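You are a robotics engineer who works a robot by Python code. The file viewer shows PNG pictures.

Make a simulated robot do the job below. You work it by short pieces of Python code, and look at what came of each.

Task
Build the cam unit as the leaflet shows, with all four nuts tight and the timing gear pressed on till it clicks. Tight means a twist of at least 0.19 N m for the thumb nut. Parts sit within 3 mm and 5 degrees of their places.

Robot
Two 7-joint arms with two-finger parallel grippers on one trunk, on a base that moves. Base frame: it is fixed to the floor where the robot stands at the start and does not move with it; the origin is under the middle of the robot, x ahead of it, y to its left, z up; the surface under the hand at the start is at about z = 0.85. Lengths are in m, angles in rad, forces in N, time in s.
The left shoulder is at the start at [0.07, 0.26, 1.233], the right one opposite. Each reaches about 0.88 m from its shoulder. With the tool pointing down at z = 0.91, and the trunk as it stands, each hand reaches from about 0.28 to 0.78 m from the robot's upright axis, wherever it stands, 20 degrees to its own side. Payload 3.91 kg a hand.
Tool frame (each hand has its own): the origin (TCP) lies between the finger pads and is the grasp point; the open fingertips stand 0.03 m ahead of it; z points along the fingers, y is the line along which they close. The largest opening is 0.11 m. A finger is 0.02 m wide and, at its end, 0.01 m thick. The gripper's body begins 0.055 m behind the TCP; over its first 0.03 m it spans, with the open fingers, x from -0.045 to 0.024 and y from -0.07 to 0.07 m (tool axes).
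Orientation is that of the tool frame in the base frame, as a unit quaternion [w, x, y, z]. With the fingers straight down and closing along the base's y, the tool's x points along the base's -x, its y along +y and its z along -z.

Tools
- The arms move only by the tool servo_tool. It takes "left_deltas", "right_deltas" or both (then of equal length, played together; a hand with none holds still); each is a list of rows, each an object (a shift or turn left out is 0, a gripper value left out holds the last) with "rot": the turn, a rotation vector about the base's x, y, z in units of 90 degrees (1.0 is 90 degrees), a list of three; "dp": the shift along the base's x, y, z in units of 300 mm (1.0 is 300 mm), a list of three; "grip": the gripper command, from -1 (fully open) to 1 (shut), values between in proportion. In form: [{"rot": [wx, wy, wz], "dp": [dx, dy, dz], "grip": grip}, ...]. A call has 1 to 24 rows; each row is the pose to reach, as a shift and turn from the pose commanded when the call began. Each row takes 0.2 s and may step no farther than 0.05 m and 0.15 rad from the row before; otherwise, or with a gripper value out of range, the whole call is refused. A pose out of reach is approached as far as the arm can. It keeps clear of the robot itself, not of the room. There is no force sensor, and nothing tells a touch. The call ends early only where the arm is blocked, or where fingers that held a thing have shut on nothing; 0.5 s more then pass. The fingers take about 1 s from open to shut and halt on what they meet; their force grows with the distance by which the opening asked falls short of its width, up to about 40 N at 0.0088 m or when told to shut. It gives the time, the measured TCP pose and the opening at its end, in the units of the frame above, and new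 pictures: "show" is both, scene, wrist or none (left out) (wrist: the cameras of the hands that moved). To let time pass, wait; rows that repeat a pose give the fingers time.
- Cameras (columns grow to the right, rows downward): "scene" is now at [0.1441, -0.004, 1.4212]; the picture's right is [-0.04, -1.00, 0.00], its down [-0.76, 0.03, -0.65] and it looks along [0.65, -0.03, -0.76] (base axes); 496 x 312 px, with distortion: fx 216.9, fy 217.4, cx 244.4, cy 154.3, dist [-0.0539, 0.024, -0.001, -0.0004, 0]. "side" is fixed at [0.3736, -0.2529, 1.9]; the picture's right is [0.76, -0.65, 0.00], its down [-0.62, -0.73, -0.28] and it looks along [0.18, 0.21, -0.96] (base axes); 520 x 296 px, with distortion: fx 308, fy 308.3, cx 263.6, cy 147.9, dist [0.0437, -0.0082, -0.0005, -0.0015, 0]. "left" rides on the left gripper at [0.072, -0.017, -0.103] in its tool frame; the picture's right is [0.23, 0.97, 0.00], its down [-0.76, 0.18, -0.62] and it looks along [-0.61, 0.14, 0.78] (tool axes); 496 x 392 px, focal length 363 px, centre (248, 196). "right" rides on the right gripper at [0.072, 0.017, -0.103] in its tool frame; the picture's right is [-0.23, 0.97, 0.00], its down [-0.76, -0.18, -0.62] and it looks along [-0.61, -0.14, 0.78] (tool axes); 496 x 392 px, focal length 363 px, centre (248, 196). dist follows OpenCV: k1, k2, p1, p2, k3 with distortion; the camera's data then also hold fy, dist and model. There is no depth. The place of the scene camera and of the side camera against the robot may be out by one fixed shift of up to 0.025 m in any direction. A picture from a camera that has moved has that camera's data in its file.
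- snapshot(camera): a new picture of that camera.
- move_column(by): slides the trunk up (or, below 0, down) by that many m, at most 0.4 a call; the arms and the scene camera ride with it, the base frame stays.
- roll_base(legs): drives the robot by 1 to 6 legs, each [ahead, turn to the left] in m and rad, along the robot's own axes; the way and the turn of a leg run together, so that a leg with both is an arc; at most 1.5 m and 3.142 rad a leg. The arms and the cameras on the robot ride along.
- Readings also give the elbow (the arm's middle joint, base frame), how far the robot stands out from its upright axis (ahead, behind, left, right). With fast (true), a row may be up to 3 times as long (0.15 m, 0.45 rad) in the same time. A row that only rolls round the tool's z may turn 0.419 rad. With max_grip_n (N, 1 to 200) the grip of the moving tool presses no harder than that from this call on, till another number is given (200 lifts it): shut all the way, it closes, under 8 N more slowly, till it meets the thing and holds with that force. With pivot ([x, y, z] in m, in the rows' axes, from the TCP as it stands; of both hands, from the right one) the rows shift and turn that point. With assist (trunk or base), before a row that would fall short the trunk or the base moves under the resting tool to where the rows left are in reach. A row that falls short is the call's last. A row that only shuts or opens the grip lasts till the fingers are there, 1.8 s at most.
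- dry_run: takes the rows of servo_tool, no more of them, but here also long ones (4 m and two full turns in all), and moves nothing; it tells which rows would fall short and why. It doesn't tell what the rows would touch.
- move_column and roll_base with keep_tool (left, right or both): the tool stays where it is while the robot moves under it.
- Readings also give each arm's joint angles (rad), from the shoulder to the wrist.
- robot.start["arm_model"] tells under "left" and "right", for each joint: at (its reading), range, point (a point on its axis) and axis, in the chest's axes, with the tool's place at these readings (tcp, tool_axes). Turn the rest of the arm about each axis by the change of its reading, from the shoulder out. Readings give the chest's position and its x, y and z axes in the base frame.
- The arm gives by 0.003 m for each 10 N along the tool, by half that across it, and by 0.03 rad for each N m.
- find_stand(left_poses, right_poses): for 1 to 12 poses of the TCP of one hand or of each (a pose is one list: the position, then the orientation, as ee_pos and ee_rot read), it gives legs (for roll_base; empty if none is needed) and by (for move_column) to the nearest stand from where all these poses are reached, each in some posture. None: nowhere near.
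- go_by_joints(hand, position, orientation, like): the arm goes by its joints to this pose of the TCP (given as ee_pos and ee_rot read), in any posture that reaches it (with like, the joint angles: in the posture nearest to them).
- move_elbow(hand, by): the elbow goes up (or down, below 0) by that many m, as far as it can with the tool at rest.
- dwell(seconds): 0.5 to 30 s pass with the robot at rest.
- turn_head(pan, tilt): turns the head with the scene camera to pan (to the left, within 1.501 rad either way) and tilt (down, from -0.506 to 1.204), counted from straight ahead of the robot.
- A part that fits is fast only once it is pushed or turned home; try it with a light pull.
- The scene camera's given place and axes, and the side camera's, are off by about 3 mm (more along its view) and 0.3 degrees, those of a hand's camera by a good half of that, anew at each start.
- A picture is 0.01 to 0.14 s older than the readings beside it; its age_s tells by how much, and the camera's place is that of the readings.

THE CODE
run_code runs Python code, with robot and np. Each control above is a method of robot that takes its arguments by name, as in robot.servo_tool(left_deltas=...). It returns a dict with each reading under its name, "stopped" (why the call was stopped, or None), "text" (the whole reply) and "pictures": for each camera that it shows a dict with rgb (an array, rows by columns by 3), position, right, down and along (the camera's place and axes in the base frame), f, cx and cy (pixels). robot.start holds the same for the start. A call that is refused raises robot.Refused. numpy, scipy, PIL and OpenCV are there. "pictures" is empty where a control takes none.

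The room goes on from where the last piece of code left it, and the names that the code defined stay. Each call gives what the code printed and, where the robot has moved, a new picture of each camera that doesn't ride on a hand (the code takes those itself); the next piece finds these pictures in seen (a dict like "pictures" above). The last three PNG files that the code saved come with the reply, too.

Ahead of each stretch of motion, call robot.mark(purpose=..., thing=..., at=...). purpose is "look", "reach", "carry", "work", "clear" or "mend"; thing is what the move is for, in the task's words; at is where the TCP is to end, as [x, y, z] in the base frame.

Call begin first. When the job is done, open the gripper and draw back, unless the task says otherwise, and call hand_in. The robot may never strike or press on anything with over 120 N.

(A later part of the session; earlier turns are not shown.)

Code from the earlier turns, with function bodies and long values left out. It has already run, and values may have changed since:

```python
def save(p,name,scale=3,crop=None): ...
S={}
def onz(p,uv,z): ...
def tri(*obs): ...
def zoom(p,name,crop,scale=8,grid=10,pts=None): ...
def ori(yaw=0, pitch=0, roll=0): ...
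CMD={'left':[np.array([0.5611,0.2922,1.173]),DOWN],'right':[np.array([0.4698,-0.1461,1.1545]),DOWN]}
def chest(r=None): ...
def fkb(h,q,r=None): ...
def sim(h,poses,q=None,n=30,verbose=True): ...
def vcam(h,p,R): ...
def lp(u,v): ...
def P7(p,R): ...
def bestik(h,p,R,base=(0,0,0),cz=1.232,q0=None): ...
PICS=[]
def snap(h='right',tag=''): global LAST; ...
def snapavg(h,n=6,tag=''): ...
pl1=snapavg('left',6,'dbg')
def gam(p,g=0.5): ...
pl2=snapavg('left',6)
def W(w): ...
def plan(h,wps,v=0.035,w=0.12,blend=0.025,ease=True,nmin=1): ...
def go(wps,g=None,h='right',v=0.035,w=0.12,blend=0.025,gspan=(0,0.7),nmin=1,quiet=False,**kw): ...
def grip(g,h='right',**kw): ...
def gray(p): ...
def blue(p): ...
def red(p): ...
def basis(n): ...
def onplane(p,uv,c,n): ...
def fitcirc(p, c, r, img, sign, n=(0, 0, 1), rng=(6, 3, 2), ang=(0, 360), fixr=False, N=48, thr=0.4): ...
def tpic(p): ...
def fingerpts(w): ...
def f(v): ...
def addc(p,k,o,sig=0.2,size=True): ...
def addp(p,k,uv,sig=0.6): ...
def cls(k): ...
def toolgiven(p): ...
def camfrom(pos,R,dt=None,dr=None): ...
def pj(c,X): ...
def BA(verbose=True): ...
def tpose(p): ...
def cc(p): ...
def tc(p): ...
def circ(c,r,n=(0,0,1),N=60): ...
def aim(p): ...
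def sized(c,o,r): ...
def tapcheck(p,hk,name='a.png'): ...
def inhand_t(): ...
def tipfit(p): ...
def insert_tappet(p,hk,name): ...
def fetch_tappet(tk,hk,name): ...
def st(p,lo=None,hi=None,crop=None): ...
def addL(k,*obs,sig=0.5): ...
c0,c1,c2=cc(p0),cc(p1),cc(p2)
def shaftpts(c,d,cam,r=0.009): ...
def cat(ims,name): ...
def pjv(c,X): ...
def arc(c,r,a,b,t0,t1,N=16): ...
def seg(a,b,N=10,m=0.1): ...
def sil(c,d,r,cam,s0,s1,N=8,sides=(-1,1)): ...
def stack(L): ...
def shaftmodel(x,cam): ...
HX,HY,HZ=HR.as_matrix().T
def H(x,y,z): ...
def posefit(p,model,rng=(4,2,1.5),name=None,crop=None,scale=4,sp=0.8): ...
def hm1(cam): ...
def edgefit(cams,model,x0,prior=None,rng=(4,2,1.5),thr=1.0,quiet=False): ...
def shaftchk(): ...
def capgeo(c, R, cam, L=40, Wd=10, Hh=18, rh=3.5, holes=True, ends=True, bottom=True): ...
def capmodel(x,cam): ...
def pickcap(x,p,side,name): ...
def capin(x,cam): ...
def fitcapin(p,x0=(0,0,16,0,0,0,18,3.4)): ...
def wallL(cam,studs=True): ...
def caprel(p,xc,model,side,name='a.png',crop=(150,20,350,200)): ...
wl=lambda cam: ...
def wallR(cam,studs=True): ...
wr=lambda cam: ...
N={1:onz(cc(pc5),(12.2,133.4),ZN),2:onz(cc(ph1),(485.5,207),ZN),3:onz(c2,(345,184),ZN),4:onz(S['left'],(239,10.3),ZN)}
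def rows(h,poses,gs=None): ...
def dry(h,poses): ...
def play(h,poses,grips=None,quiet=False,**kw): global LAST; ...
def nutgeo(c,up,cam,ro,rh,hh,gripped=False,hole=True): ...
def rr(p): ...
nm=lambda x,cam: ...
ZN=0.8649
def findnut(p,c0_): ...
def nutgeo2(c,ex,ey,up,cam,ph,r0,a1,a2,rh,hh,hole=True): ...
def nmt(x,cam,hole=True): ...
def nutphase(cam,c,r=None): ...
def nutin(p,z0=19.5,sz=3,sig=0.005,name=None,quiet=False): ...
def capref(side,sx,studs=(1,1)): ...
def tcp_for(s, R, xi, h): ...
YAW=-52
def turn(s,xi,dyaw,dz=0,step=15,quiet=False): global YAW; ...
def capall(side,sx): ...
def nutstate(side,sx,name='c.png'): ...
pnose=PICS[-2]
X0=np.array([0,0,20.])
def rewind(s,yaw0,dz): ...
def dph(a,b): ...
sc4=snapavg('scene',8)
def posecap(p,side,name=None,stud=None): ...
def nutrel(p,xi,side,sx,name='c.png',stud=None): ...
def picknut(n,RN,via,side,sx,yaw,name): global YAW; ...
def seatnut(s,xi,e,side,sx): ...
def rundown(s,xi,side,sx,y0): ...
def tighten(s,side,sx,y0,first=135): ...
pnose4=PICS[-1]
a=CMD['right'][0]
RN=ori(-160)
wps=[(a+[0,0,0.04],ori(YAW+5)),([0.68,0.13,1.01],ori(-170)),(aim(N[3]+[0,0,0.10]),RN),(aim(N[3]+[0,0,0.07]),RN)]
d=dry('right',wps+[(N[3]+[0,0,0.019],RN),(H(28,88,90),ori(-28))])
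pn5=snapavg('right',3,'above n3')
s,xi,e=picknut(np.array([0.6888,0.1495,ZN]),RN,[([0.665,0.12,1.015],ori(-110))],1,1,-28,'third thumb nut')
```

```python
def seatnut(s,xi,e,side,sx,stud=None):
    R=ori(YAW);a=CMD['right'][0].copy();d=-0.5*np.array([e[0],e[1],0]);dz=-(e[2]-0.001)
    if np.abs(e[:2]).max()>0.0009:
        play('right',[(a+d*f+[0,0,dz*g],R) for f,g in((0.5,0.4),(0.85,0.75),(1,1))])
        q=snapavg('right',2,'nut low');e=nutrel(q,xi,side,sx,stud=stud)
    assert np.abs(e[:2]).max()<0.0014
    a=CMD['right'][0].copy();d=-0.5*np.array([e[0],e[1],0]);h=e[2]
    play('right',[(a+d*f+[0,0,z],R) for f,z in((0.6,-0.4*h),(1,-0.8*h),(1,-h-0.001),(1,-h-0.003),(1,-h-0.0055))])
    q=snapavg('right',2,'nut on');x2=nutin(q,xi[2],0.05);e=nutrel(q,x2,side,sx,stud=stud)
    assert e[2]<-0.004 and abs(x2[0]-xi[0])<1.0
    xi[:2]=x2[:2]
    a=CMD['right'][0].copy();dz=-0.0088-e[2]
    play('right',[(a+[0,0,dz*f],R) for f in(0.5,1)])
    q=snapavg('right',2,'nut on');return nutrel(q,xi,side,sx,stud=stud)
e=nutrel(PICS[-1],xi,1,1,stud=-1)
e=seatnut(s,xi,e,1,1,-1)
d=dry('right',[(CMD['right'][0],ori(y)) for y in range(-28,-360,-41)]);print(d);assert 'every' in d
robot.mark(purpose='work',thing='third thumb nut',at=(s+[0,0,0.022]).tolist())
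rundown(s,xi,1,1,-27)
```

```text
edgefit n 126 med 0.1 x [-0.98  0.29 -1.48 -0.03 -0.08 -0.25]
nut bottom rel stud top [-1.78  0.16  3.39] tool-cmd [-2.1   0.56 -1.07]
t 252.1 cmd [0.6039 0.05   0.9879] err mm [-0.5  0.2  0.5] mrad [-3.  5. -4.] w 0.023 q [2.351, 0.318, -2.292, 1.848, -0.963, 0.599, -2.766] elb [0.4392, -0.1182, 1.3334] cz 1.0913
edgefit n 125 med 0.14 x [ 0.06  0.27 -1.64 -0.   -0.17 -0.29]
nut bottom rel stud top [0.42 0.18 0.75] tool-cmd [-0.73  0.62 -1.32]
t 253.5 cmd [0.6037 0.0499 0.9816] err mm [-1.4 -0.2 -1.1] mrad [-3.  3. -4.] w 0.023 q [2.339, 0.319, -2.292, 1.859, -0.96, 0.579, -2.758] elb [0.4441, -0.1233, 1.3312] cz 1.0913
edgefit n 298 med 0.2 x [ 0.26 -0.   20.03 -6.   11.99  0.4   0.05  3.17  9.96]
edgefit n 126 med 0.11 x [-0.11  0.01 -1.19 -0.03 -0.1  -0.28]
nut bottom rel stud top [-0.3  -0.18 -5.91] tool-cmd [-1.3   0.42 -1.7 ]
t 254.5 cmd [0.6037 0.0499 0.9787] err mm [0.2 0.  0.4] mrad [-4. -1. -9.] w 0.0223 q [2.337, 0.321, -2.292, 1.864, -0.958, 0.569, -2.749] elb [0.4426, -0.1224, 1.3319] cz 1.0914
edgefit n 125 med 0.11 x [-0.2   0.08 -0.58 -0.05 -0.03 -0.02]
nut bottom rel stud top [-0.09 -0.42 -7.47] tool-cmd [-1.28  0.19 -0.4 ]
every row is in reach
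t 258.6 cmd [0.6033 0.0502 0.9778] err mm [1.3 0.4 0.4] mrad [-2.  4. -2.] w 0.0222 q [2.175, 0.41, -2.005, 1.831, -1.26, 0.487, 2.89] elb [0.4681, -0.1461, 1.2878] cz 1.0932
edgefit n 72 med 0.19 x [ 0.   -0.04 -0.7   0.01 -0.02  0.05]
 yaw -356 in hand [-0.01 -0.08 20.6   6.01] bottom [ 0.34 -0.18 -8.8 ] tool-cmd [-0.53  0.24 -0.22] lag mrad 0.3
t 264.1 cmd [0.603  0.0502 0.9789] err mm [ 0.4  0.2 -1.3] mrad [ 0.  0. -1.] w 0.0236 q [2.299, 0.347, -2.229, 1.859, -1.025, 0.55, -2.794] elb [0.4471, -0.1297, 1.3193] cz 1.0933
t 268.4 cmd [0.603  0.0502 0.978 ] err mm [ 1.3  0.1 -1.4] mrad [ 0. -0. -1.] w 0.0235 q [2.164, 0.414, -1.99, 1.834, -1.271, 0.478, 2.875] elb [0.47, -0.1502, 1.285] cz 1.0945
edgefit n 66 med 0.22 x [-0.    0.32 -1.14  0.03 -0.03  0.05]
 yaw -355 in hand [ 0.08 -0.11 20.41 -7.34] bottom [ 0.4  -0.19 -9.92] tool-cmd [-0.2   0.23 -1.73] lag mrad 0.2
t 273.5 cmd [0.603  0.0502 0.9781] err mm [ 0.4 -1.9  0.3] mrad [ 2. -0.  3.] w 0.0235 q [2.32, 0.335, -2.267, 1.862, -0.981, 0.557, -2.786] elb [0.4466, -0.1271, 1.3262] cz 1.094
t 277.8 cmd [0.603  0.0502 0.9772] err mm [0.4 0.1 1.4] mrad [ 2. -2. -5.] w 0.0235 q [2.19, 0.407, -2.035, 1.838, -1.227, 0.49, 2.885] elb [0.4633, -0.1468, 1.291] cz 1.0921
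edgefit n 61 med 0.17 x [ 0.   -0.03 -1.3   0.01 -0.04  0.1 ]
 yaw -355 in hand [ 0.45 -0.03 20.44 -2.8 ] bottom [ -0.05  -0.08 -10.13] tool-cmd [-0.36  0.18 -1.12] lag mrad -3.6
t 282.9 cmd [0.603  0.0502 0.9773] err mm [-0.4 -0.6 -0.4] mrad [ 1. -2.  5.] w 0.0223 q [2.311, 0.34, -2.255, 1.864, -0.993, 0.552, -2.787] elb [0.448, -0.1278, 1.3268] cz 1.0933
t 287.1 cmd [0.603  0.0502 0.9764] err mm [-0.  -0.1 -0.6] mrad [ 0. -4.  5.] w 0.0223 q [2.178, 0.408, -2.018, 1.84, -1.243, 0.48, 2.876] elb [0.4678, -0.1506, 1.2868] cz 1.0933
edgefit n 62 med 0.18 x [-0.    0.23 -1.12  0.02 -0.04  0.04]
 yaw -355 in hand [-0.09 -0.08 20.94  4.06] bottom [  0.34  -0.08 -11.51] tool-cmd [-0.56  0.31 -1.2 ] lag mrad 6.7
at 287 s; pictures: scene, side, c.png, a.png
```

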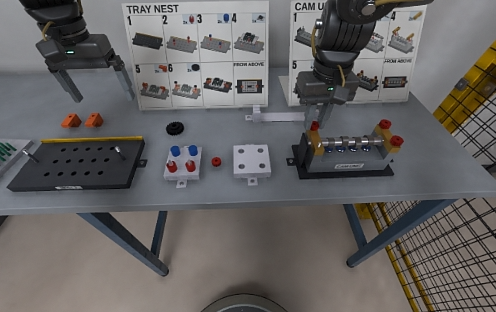

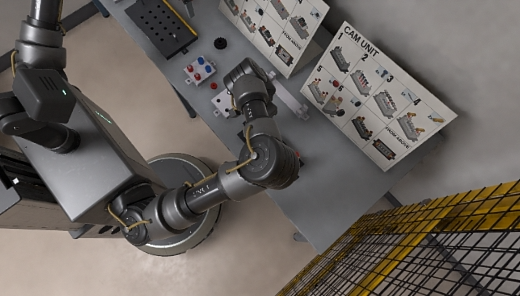

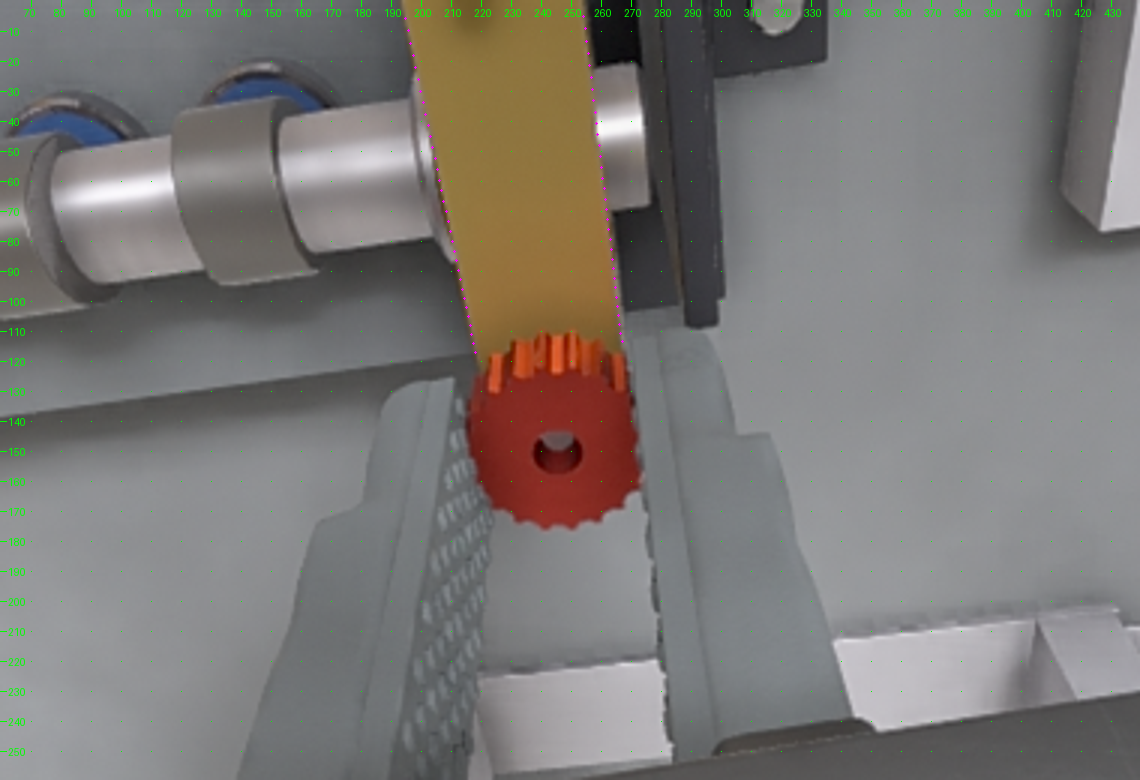

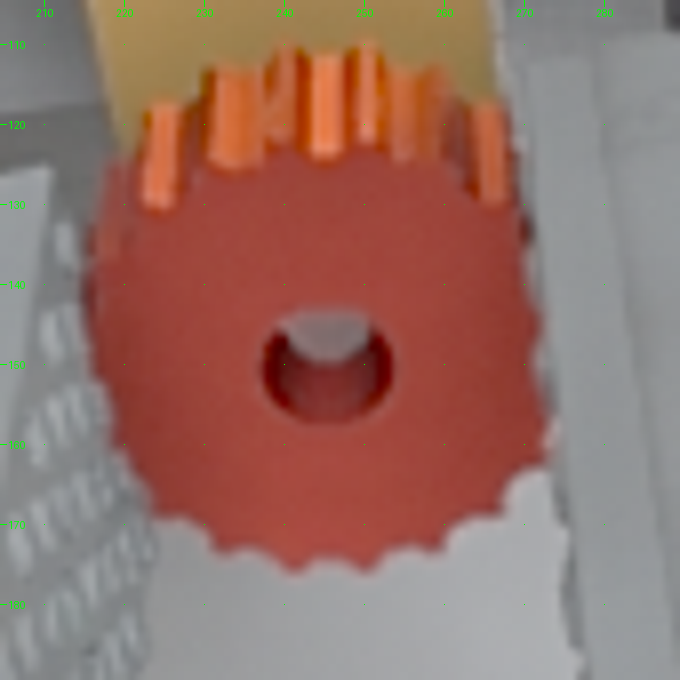

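```python
def tighten(s,side,sx,y0,first=150,dz=-0.0006):
    rewind(s,y0,dz);r0=nutstate(side,sx,None)
    turn(s,X0,-first,-0.0003,step=15);r0=r=nutstate(side,sx,None)
    for k in range(8):
        if r[2]>14: break
        turn(s,X0,-13,0,step=7);r=nutstate(side,sx);d=dph(r,r0);print('   slip',round(d,1))
        r0=r
    return r
r=tighten(s,1,1,-27)
if r[2]>14:
    robot.mark(purpose='clear',thing='third thumb nut',at=(CMD['right'][0]+[0,0,0.04]).tolist())
    grip(W(0.036));r2=nutstate(1,1);print('spring back mrad',r[2]-r2[2],'phase',dph(r2,r))
```

```text
t 292.5 cmd [0.603  0.0502 0.9758] err mm [ 0.7 -0.8  0.3] mrad [ 4. -1.  3.] w 0.0236 q [2.304, 0.346, -2.248, 1.866, -0.998, 0.545, -2.789] elb [0.4484, -0.1292, 1.3232] cz 1.0929
edgefit n 102 med 0.11 x [-0.25 -0.05 -1.29 -0.02 -0.07 -0.12]
 yaw -27 in hand [ 0.01 -0.02 20.02  7.86] bottom [  0.19  -0.35 -11.31] tool-cmd [-0.58 -0.23 -1.32] lag mrad 6.4
t 295.1 cmd [0.603  0.0502 0.9755] err mm [ 1.1  0.  -0.1] mrad [2. 4. 2.] w 0.0224 q [2.183, 0.405, -2.035, 1.834, -1.229, 0.49, -0.23] elb [0.4692, -0.1452, 1.2883] cz 1.093
edgefit n 97 med 0.1 x [ 0.23  0.1  -0.36  0.13 -0.03  0.2 ]
 yaw -177 in hand [-1.    0.01 19.83 -3.37] bottom [ -0.03  -0.12 -10.59] tool-cmd [ 0.36  0.16 -0.49] lag mrad 3.1
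t 296.2 cmd [0.603  0.0502 0.9755] err mm [ 0.9 -0.2 -0.1] mrad [0. 0. 8.] w 0.0224 q [2.182, 0.407, -2.032, 1.84, -1.229, 0.483, -0.007] elb [0.4658, -0.1488, 1.2865] cz 1.0938
edgefit n 99 med 0.1 x [ 0.17  0.43 -0.89  0.24 -0.21  0.46]
 yaw -190 in hand [-0.61  0.05 19.32 -4.34] bottom [  0.07  -0.07 -10.62] tool-cmd [-0.04  0.14 -1.02] lag mrad 11.2
   slip -1.0
t 297.1 cmd [0.603  0.0502 0.9755] err mm [ 0.6 -0.3 -0.1] mrad [ 1. -4. 13.] w 0.0224 q [2.166, 0.412, -2.005, 1.838, -1.257, 0.473, 0.211] elb [0.4693, -0.1525, 1.2834] cz 1.0938
edgefit n 72 med 0.11 x [-0.31  0.24 -0.77  0.16 -0.13  0.21]
 yaw -203 in hand [-0.21  0.05 18.88 -5.53] bottom [ 0.41 -0.22 -9.95] tool-cmd [-0.19  0.04 -0.8 ] lag mrad 16.0
   slip -1.2
t 297.6 cmd [0.603  0.0502 0.9755] err mm [ 0.2 -1.3  0.5] mrad [-1. -4.  3.] w 0.0362 q [2.166, 0.414, -2.004, 1.838, -1.257, 0.471, 0.22] elb [0.4687, -0.1525, 1.2851] cz 1.0938
edgefit n 72 med 0.11 x [ 0.31  0.37 -0.94  0.14 -0.16  0.25]
 yaw -203 in hand [-0.35 -0.07 18.37 -6.05] bottom [ 0.52 -0.3  -9.75] tool-cmd [-0.   -0.25 -1.11] lag mrad 5.0
spring back mrad 10.982358687653281 phase -0.5227356620623738
at 298 s; pictures: scene, side, c.png
```

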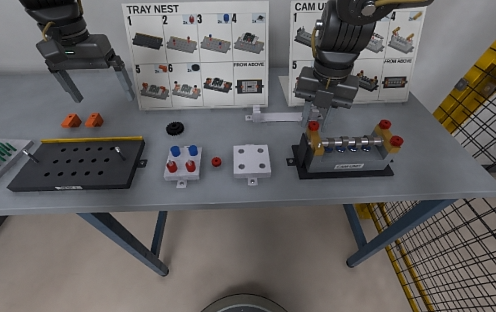

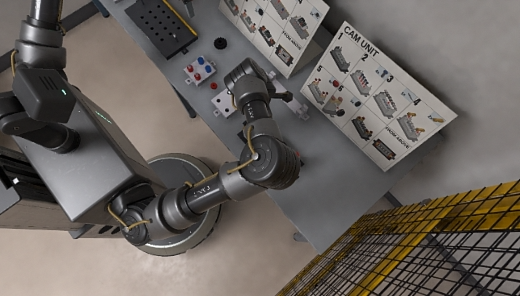

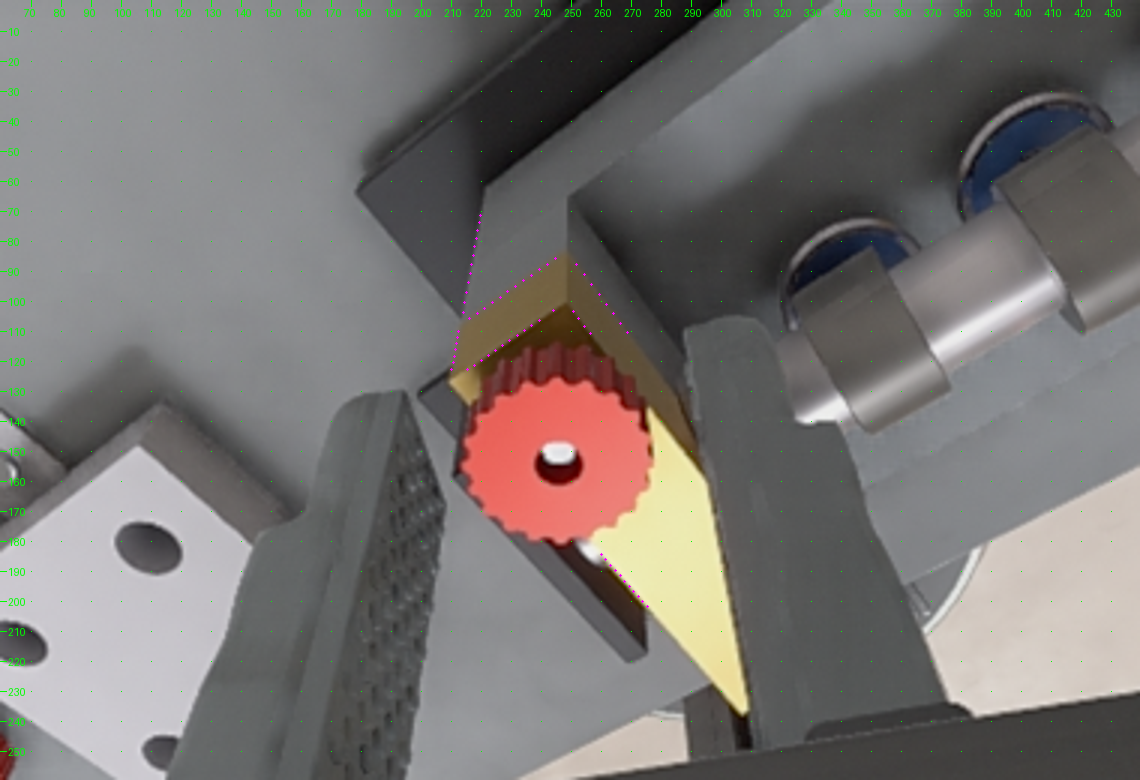

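```python
N[4]=np.array([0.5725,0.2863,ZN])
a=CMD['right'][0];RN=ori(-95)
wps=[(a+[0,0,0.035],ori(YAW+8)),([0.58,0.24,1.0],ori(-112)),(aim(N[4]+[0,0,0.10]),RN),(aim(N[4]+[0,0,0.07]),RN)]
d=dry('right',wps+[(N[4]+[0,0,0.019],RN),(H(-28,88,90),ori(-17))]);print(d);assert 'every' in d
robot.mark(purpose='reach',thing='fourth thumb nut',at=(N[4]+[0,0,0.019]).tolist())
go(wps,v=0.032,w=0.135,blend=0.02)
pn6=snapavg('right',3,'above n4');save(pn6,'r.png',2);n=findnut(pn6,N[4])
assert np.linalg.norm(n-N[4])<0.005
s,xi,e=picknut(n,RN,[([0.565,0.24,1.015],ori(-75))],1,-1,-17,'fourth thumb nut')
```

```text
every row is in reach
t 301.3 cmd [0.5732 0.2859 0.9354] err mm [ 0.8  0.2 -0.2] mrad [ 1. -4. -2.] w 0.0362 q [2.178, -0.183, -2.093, 1.576, -0.92, 0.588, -1.241] elb [0.4733, 0.0722, 1.2904] cz 1.0928
edgefit n 224 med 0.26 x [573.01 285.9  864.9   12.06   3.11   9.46]
t 302.5 cmd [0.5737 0.2855 0.8844] err mm [-0.  -0.3 -1.6] mrad [ 1. -4. -2.] w 0.0362 q [2.077, -0.201, -2.131, 1.581, -0.894, 0.485, -1.229] elb [0.4911, 0.0757, 1.2562] cz 1.0933
edgefit n 306 med 0.19 x [-0.59 -0.38 18.79 -6.93 12.    0.4   0.05  3.17  9.96]
t 303.3 cmd [0.5737 0.2855 0.8844] err mm [ 0.9 -0.3 -0.6] mrad [ 1. -1. -2.] w 0.0225 q [2.079, -0.199, -2.131, 1.583, -0.894, 0.487, -1.23] elb [0.4915, 0.0765, 1.2569] cz 1.0933
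t 307.0 cmd [0.547  0.0496 0.9903] err mm [-0.   0.3 -0.3] mrad [ 0.  0. -0.] w 0.0225 q [2.41, 0.387, -2.231, 2.086, -0.946, 0.529, -2.794] elb [0.422, -0.1471, 1.3475] cz 1.0942
edgefit n 291 med 0.31 x [-1.02 -0.16 18.76  7.68 12.    0.4   0.05  3.17  9.96]
edgefit n 84 med 0.19 x [-0.22  0.17 -0.26  0.03  0.12 -0.01]
nut bottom rel stud top [ 0.69 -0.47  5.11] tool-cmd [-1.03  0.3  -0.6 ]
at 307 s; pictures: scene, side, r.png, c.png
```

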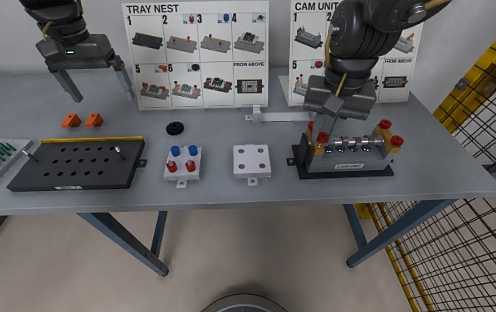

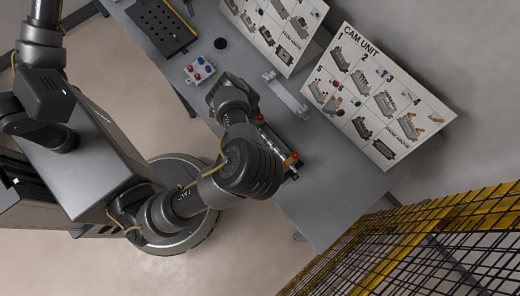

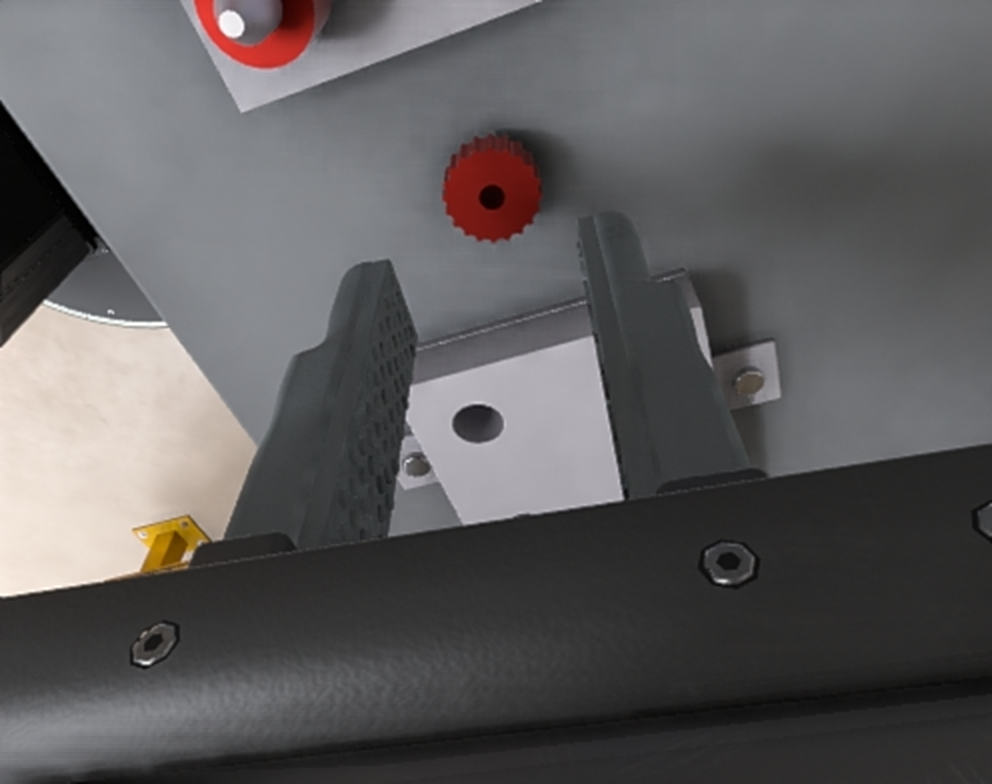

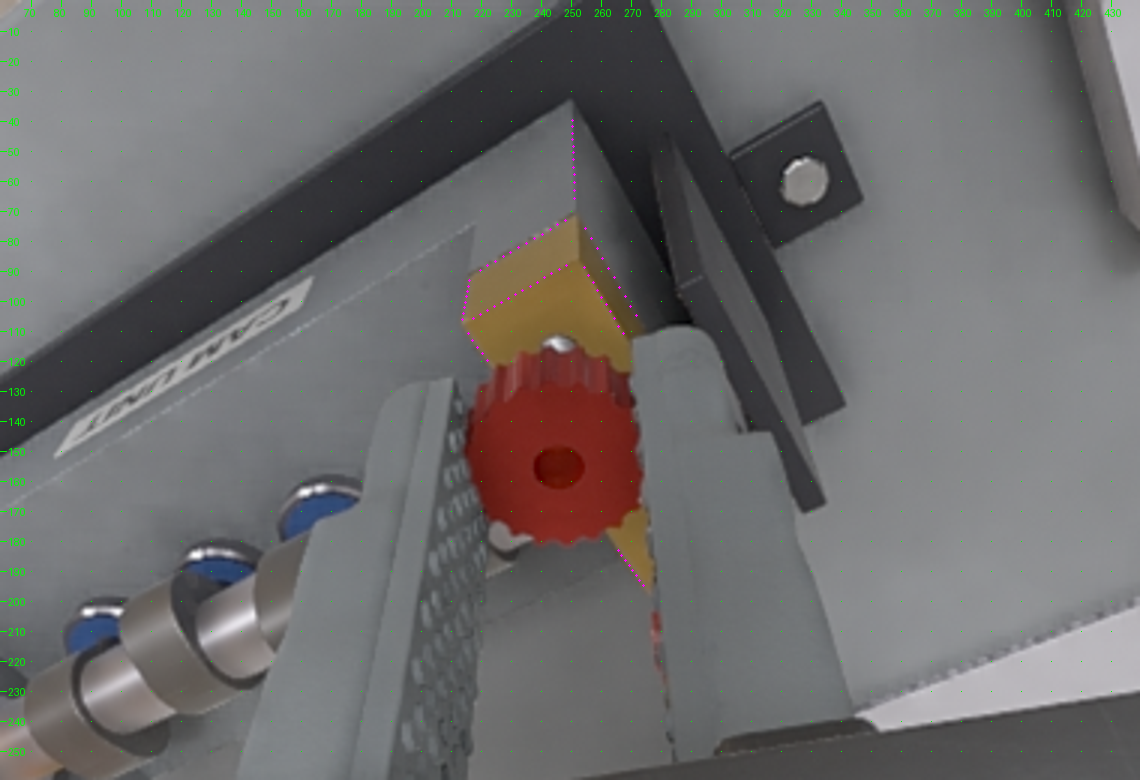

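```python
e=seatnut(s,xi,e,1,-1)
d=dry('right',[(CMD['right'][0],ori(y)) for y in range(-17,-350,-41)]);print(d);assert 'every' in d
robot.mark(purpose='work',thing='fourth thumb nut',at=(s+[0,0,0.022]).tolist())
rundown(s,xi,1,-1,-16)
```

```text
t 308.3 cmd [0.5467 0.0498 0.9797] err mm [ 0.8 -0.3 -0.5] mrad [ 2. -0. -0.] w 0.0224 q [2.386, 0.387, -2.234, 2.093, -0.942, 0.499, -2.787] elb [0.4267, -0.1481, 1.3435] cz 1.0946
edgefit n 291 med 0.2 x [-1.   -0.15 18.74  7.72 12.    0.4   0.05  3.17  9.96]
edgefit n 80 med 0.12 x [-0.13  0.21 -0.08  0.07 -0.02  0.01]
nut bottom rel stud top [ 1.15 -0.13 -5.33] tool-cmd [-0.19  0.39 -0.45]
t 308.8 cmd [0.5467 0.0498 0.9762] err mm [-0.8 -0.7  0. ] mrad [ 0.  2. -0.] w 0.0225 q [2.381, 0.387, -2.234, 2.094, -0.941, 0.494, -2.787] elb [0.426, -0.1469, 1.3407] cz 1.0946
edgefit n 73 med 0.1 x [ 0.58  0.16  0.31  0.06 -0.09 -0.06]
nut bottom rel stud top [ 0.77 -0.45 -8.04] tool-cmd [-0.54  0.08  0.33]
every row is in reach
t 313.0 cmd [0.546  0.0496 0.9753] err mm [ 0.9 -1.   2.2] mrad [ 4. -1.  3.] w 0.0224 q [2.192, 0.48, -1.929, 2.079, -1.25, 0.449, 2.894] elb [0.4569, -0.1746, 1.2836] cz 1.0939
edgefit n 86 med 0.21 x [-0.06  0.64 -0.02 -0.34 -0.09  0.53]
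 yaw -345 in hand [-0.53 -0.08 18.06  5.96] bottom [ 0.28  0.05 -7.88] tool-cmd [0.03 0.3  0.69] lag mrad 3.8
t 318.1 cmd [0.547  0.0497 0.9764] err mm [ 1.2  0.  -0.2] mrad [-2.  0.  2.] w 0.0236 q [2.375, 0.386, -2.231, 2.091, -0.949, 0.494, -2.812] elb [0.4289, -0.1432, 1.3385] cz 1.0943
t 322.3 cmd [0.547  0.0497 0.9755] err mm [ 0.7 -0.1  0.7] mrad [ 2.  0. -0.] w 0.0235 q [2.199, 0.471, -1.944, 2.075, -1.237, 0.45, 2.88] elb [0.4538, -0.171, 1.2887] cz 1.094
edgefit n 74 med 0.15 x [-0.13  0.39 -0.32 -0.11 -0.03  0.3 ]
 yaw -344 in hand [ 0.34 -0.06 17.62 -7.12] bottom [-0.02 -0.07 -8.31] tool-cmd [-0.44  0.43 -0.38] lag mrad 1.5
t 327.6 cmd [0.547  0.0497 0.9756] err mm [-0.9  0.1  0.7] mrad [ 4. -3.  0.] w 0.0238 q [2.382, 0.387, -2.238, 2.096, -0.937, 0.492, -2.806] elb [0.4272, -0.1454, 1.3411] cz 1.0927
t 331.9 cmd [0.547  0.0497 0.9747] err mm [0.5 0.4 0.2] mrad [ 4.  1. -5.] w 0.0238 q [2.199, 0.475, -1.948, 2.077, -1.232, 0.45, 2.882] elb [0.4576, -0.1722, 1.2877] cz 1.0935
edgefit n 75 med 0.2 x [-0.28  0.15 -0.32 -0.23  0.01  0.38]
 yaw -344 in hand [-0.21 -0.04 18.11 -3.2 ] bottom [ 0.15  0.06 -9.64] tool-cmd [-0.77  0.28 -0.42] lag mrad -1.3
t 337.0 cmd [0.547  0.0497 0.9748] err mm [-0.5  0.1  1.3] mrad [0. 0. 2.] w 0.0222 q [2.374, 0.387, -2.232, 2.091, -0.946, 0.492, -2.813] elb [0.4277, -0.1448, 1.3365] cz 1.0925
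t 341.2 cmd [0.547  0.0497 0.9739] err mm [0.3 0.5 0.4] mrad [ 0. -2. -5.] w 0.0221 q [2.197, 0.473, -1.943, 2.077, -1.239, 0.45, 2.882] elb [0.4553, -0.1726, 1.2888] cz 1.0929
edgefit n 76 med 0.21 x [-0.27  0.27 -0.26 -0.37 -0.05  0.52]
 yaw -344 in hand [-0.02 -0.1  18.71  4.53] bottom [  0.2   -0.05 -10.6 ] tool-cmd [-0.55  0.34  0.02] lag mrad -1.5
at 341 s; pictures: scene, side, c.png, a.png
```

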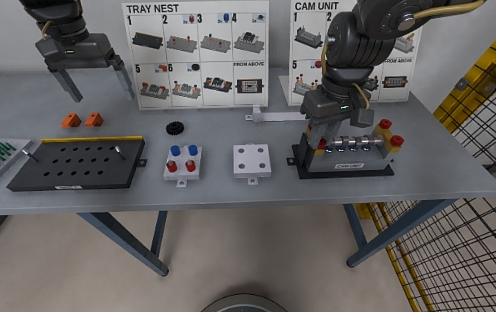

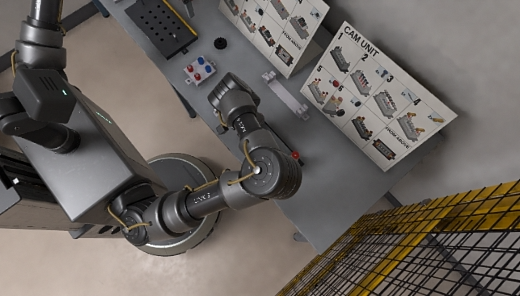

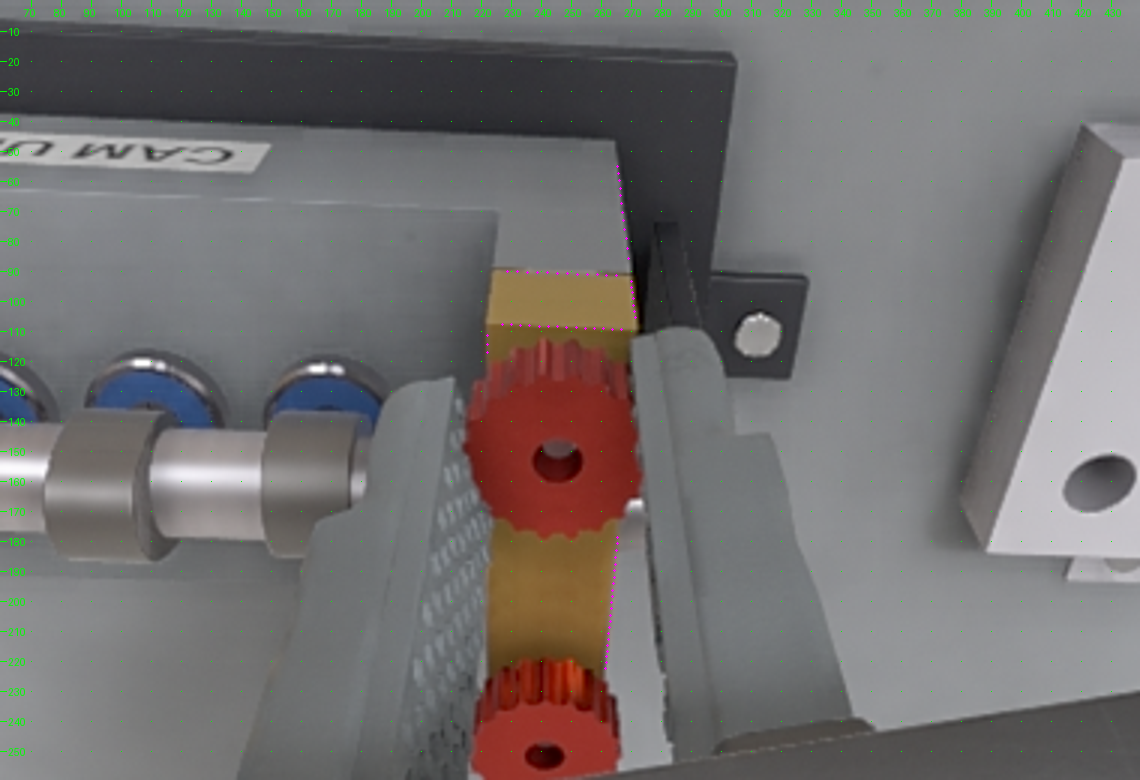

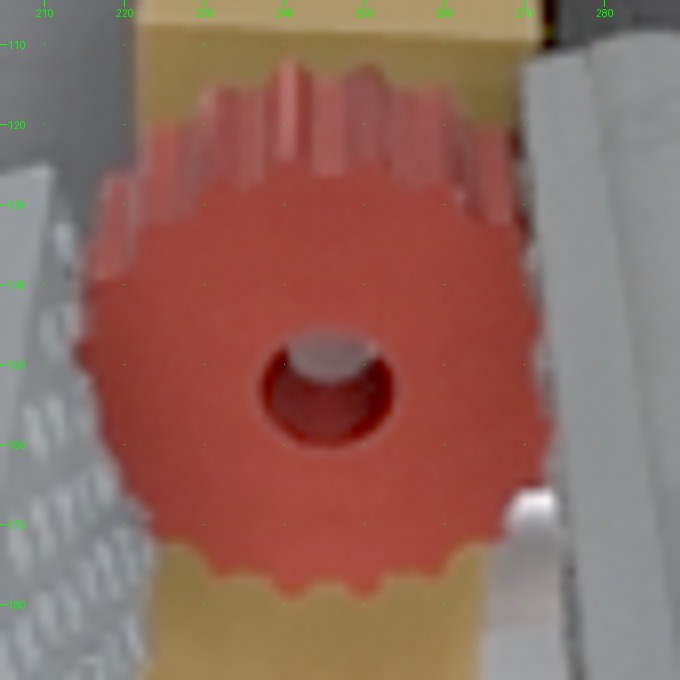

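```python
r=tighten(s,1,-1,-16,first=166,dz=0.0001)
if r[2]>14:
    robot.mark(purpose='clear',thing='fourth thumb nut',at=(CMD['right'][0]+[0,0,0.04]).tolist())
    grip(W(0.036));r2=nutstate(1,-1);print('spring back mrad',r[2]-r2[2],'phase',dph(r2,r))
zoom(gam(pl2,.4),'a.png',(40,25,135,115),10);zoom(gam(S['left'],.4),'b.png',(285,115,345,170),15)
```

```text
t 346.4 cmd [0.547  0.0497 0.974 ] err mm [ 1.   0.  -0.3] mrad [-0. -2.  5.] w 0.0238 q [2.374, 0.386, -2.236, 2.094, -0.942, 0.485, -2.81] elb [0.4322, -0.1446, 1.3394] cz 1.0931
edgefit n 79 med 0.09 x [-0.02  0.26 -0.29 -0.05  0.06  0.04]
 yaw -16 in hand [ 0.08 -0.05 18.41  9.08] bottom [  0.27  -0.12 -10.72] tool-cmd [-0.42  0.26 -0.5 ] lag mrad 6.2
t 349.5 cmd [0.547  0.0497 0.9737] err mm [ 1.4 -1.   0. ] mrad [ 2. -0. 13.] w 0.0224 q [2.274, 0.447, -2.068, 2.084, -1.114, 0.466, 0.052] elb [0.4466, -0.1654, 1.3075] cz 1.0917
edgefit n 56 med 0.2 x [-0.    0.49 -0.51  0.    0.02  0.06]
 yaw -182 in hand [ 0.01  0.23 16.4  -4.88] bottom [ 0.69 -0.17 -9.14] tool-cmd [-0.04  0.28 -0.62] lag mrad 13.8
t 350.5 cmd [0.547  0.0497 0.9737] err mm [ 1.1 -1.1  0. ] mrad [ 1. -6. 17.] w 0.0223 q [2.278, 0.443, -2.073, 2.089, -1.108, 0.461, 0.283] elb [0.4441, -0.1609, 1.3091] cz 1.0932
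edgefit n 67 med 0.19 x [-0.    0.54 -0.78  0.03  0.02  0.  ]
 yaw -195 in hand [ 0.11  0.19 16.67 -6.56] bottom [ 0.83 -0.15 -9.86] tool-cmd [-0.07  0.29 -1.08] lag mrad 16.4
   slip -1.7
t 351.3 cmd [0.547  0.0497 0.9737] err mm [ 1.4 -0.2 -0.5] mrad [-0. -2.  1.] w 0.0364 q [2.276, 0.443, -2.072, 2.089, -1.11, 0.461, 0.297] elb [0.4441, -0.1609, 1.3091] cz 1.0932
edgefit n 68 med 0.18 x [ 0.   -0.04 -0.92 -0.   -0.01  0.14]
 yaw -195 in hand [ 0.48 -0.05 16.16 -7.29] bottom [ 1.1  -0.24 -9.57] tool-cmd [-0.22  0.07 -1.3 ] lag mrad 2.2
spring back mrad 14.21429757607107 phase -0.738598231539461
at 351 s; pictures: scene, side, c.png, a.png, b.png
```

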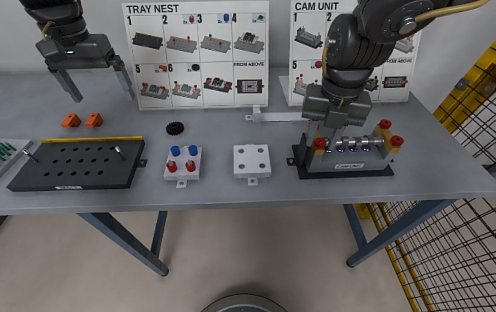

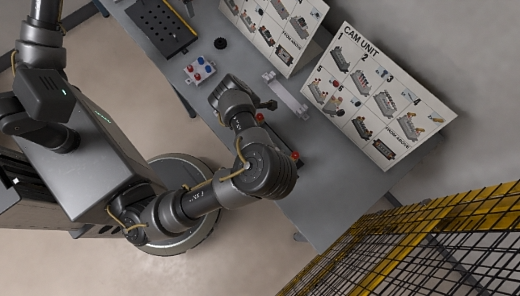

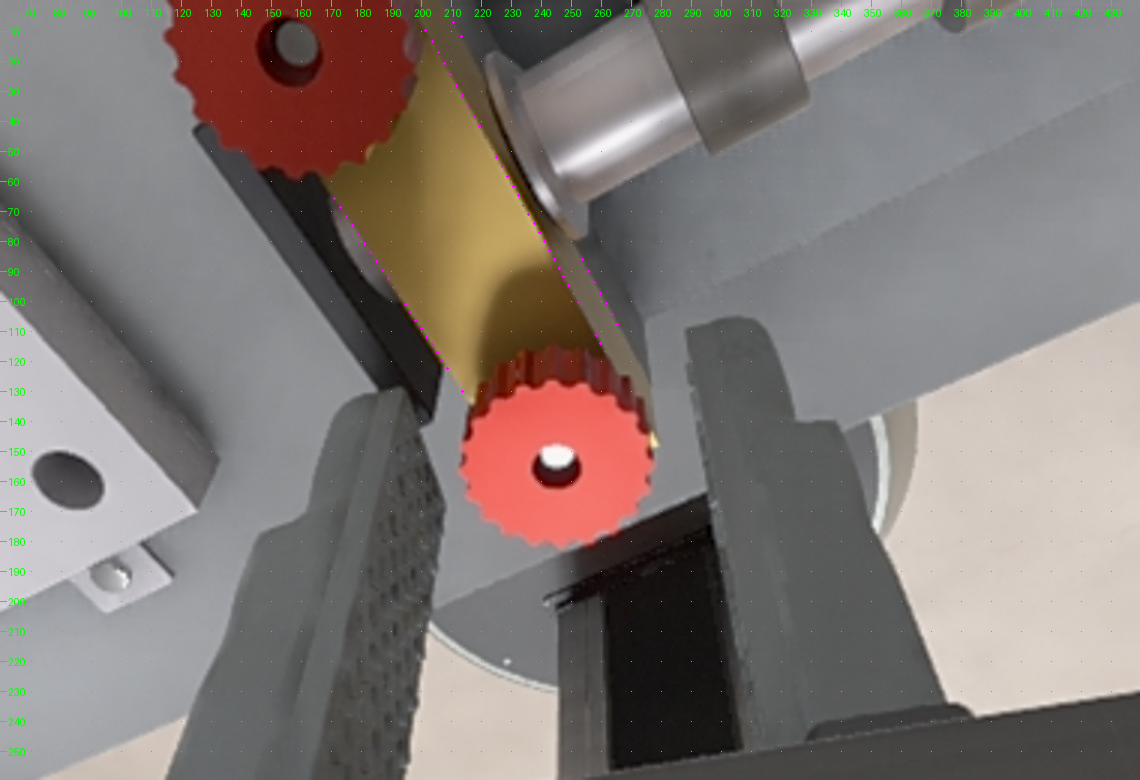

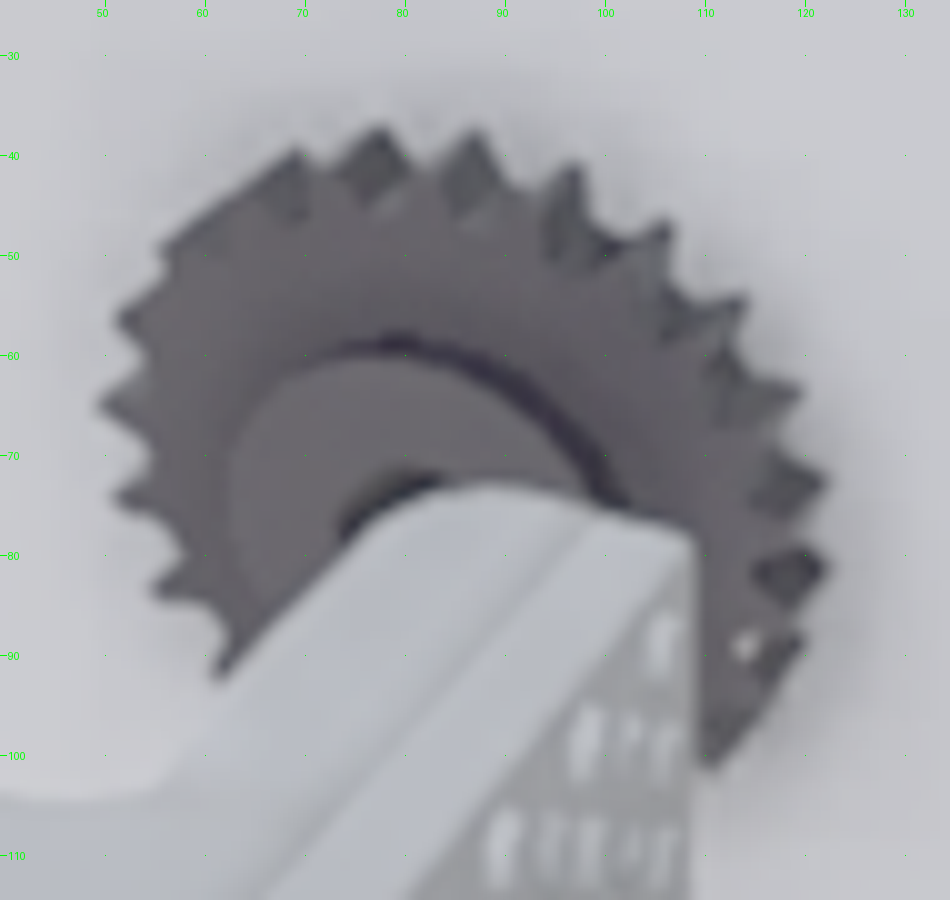

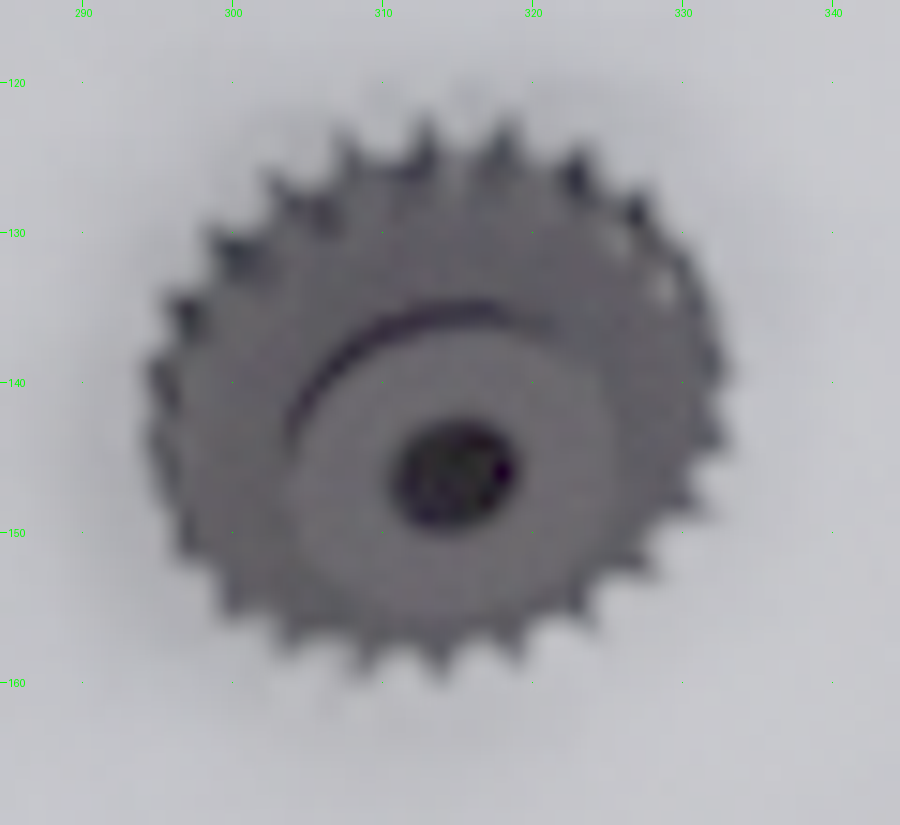

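```python
G,e=tri((S['left'],(314.8,146.2)),(pl1,(129.7,29.5)));print(G,e)
for nm_,r_,sg in (('bore',0.006,1),('hub',0.014,-1)):
    o=fitcirc(pl1,G,r_,gam(pl1,.4).mean(2),sg,rng=(3,2));print(nm_,o['c'],o['r'])
print([np.linalg.norm((onz(pl1,u,0.851)-G)[:2]).round(4) for u in((157,27),(156,19.5),(152.3,12.7),(147,6.7),(141,2.3))])
for z in (0.858,0.861,0.864): print(z,[np.linalg.norm((onz(pl1,u,z)-G)[:2]).round(4) for u in((113,40.3),(118,46),(124.5,50),(109.3,34))])
print('blue pin',tri((S['left'],(328.5,61)),(sc4,(175.3,149.3))))
def nosem(x,cam):
    c=H(x[0],0,x[1]);d=HY
    L=sil(c,d,x[2]/1000,cam,-0.114,-0.124,10)+sil(c,d,0.009,cam,-0.103,-0.110,8)
    L+=[arc(c+d*x[3]/1000,0.009,HZ,HX,-70,70),arc(c+d*x[4]/1000,x[5]/1000,HZ,HX,0,345,24)]
    return stack(L)
cams=[dict(camfrom(*posecap(p,-1)),rgb=p['rgb']) for p in (pnose,pnose4)]
xn=edgefit(cams,nosem,[0,-1,6,-111,-127.5,4.5],prior=lambda x:[(x[1]+1)/0.5])
cat([zoom(gam(pnose,.7),None,(280,15,360,115),8,pts=pjv(cams[0],nosem(xn,cams[0])[0])),zoom(gam(pnose4,.7),None,(145,5,225,105),8,pts=pjv(cams[1],nosem(xn,cams[1])[0]))],'a.png')
base=(0.0915,0.231,0.0126)
for psi in(-90,-105):
  for tl in (30,40,45):
    R=ori(psi,-tl);p=np.array([G[0],G[1],0.853])-R.apply([-0.01,0,0.029])
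    print(psi,tl,p,*bestik('right',p,R,base,1.093,q0=[2.0,0,-2.1,1.5,-0.9,0.3,-1]))
    R=ori(-270,90-tl);p=H(0,-135,-1)-R.apply([-0.01,0,0.029])
    print('    ',p,*bestik('right',p,R,base,1.093,q0=[2.2,0.9,-2.2,1.5,-0.9,0.9,0.6]))
```

```text
[0.7054 0.4153 0.8709] [0.48, 0.48]
bore [0.7054 0.4157 0.8709] 0.0058148761419568405
hub [0.7053 0.4157 0.8709] 0.013885140589501896
[np.float64(0.0247), np.float64(0.0253), np.float64(0.025), np.float64(0.0249), np.float64(0.0251)]
0.858 [np.float64(0.0279), np.float64(0.0282), np.float64(0.0278), np.float64(0.0277)]
0.861 [np.float64(0.0265), np.float64(0.0269), np.float64(0.0265), np.float64(0.0264)]
0.864 [np.float64(0.0252), np.float64(0.0255), np.float64(0.0253), np.float64(0.0252)]
blue pin (array([0.5948, 0.3873, 0.8883]), [0.69, 0.69])
edgefit n 105 med 0.11 x [-0.77  0.89  0.47 -0.15  0.23 -0.42]
edgefit n 83 med 0.2 x [-0.31  0.28 -1.2   0.1  -0.09  0.33]
edgefit n 147 med 0.14 x [  -0.48   -0.87    6.1  -111.47 -128.36    4.34]
-90 30 [0.7054 0.4094 0.8831] [ 1.77 -0.28 -2.08  0.84 -0.65  0.64 -1.63] 0.12 0.0 [0.515 0.107 1.149]
     [ 0.5762 -0.2029  0.9278] [ 1.7   1.24 -1.75  1.4  -1.22  1.07  0.35] 0.25 0.0 [ 0.319 -0.375  1.107]
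-90 40 [0.7054 0.4043 0.8816] [ 1.66 -0.13 -1.84  0.96 -0.69  0.47 -1.78] 0.27 0.0 [0.534 0.056 1.118]
     [ 0.5762 -0.2014  0.933 ] [ 2.13  1.21 -2.29  1.54 -0.97  1.01  0.56] 0.28 0.0 [ 0.312 -0.372  1.159]
-90 45 [0.7054 0.4018 0.8806] [ 1.61 -0.07 -1.77  1.01 -0.65  0.43 -1.81] 0.33 0.0 [0.539 0.034 1.101]
     [ 0.5762 -0.2004  0.9354] [ 2.17  1.19 -2.29  1.57 -1.02  0.93  0.56] 0.27 0.0 [ 0.314 -0.369  1.168]
-105 30 [0.7039 0.4096 0.8831] [ 1.7  -0.23 -1.79  0.92 -0.9   0.29 -1.57] 0.17 0.0 [0.523 0.091 1.132]
     [ 0.5762 -0.2029  0.9278] [ 1.7   1.24 -1.75  1.4  -1.22  1.07  0.35] 0.25 0.0 [ 0.319 -0.375  1.107]
-105 40 [0.7026 0.4046 0.8816] [ 1.59 -0.08 -1.65  1.12 -0.81  0.11 -1.61] 0.33 0.0 [0.539 0.036 1.099]
     [ 0.5762 -0.2014  0.933 ] [ 2.13  1.21 -2.29  1.54 -0.97  1.01  0.56] 0.28 0.0 [ 0.312 -0.372  1.159]
-105 45 [0.7019 0.4023 0.8806] [ 1.55 -0.02 -1.62  1.2  -0.74  0.05 -1.63] 0.39 0.0 [0.542 0.013 1.082]
     [ 0.5762 -0.2004  0.9354] [ 2.17  1.19 -2.29  1.57 -1.02  0.93  0.56] 0.27 0.0 [ 0.314 -0.369  1.168]
at 351 s; pictures: a.png
```

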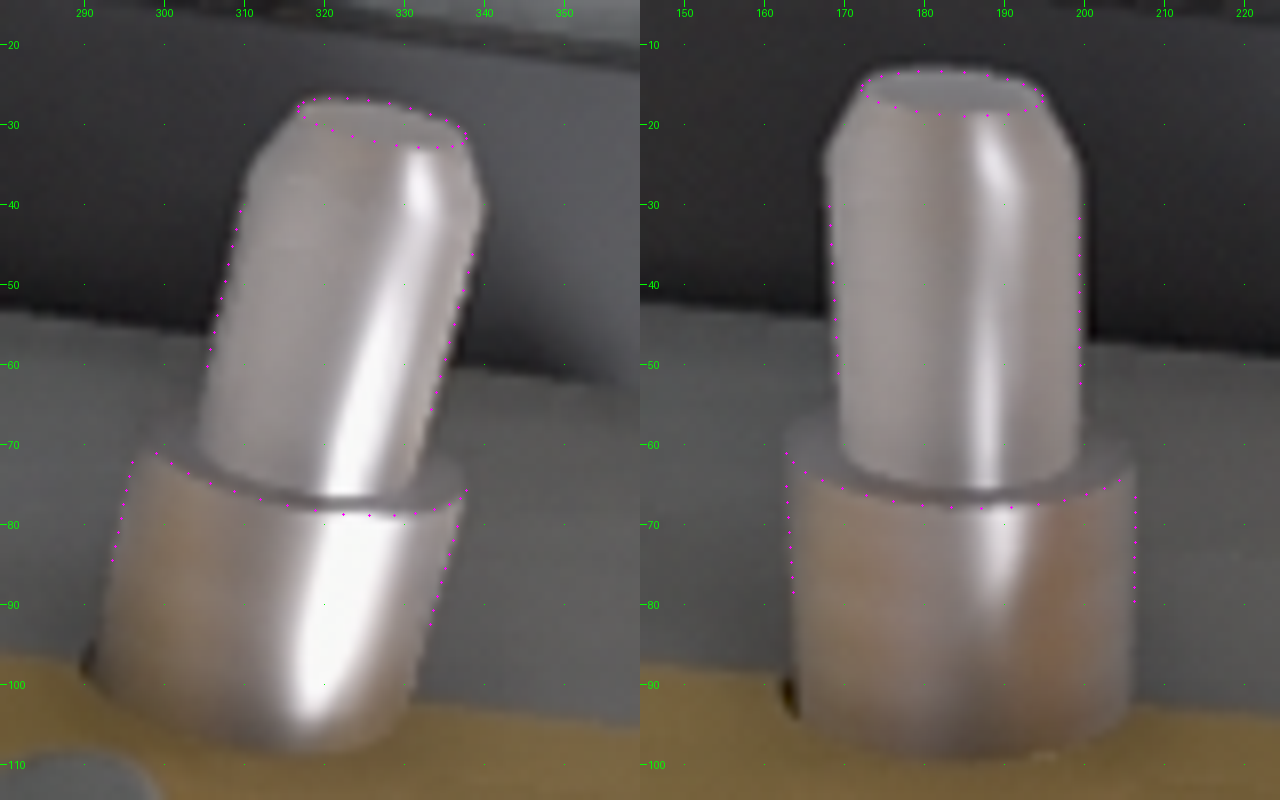

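```python
RG=ori(-90,-45)
def gtcp(G): return np.array([G[0],G[1]+0.002,0.8535])-RG.apply([-0.01,0,0.029])
a=CMD['right'][0];tg=gtcp(G)
wps=[(a+[0,0,0.035],ori(YAW+5)),([0.64,0.20,1.01],ori(-130,-15)),([0.70,0.34,0.97],ori(-95,-38)),(aim(tg+[0,-0.005,0.05]),RG)]
d=dry('right',wps+[(tg,RG)]);print(d);assert 'every' in d
robot.mark(purpose='reach',thing='timing gear',at=tg.tolist())
go(wps,g=W(0.068),v=0.03,w=0.13,blend=0.04,gspan=(0.25,0.7))
pg1=snapavg('right',4,'above gear');save(gam(pg1,.6),'r.png',2)
sc5=snapavg('scene',4);zoom(gam(sc5,.7),'a.png',(100,40,290,190),6)
```

```text
every row is in reach
t 355.6 cmd [0.7061 0.3984 0.9315] err mm [ 0.1 -0.5  0.2] mrad [-2.  2. -4.] w 0.0673 q [1.808, -0.077, -2.04, 1.101, -0.347, 0.548, -1.492] elb [0.531, 0.0301, 1.1676] cz 1.0937
at 356 s; pictures: scene, side, r.png, a.png
```

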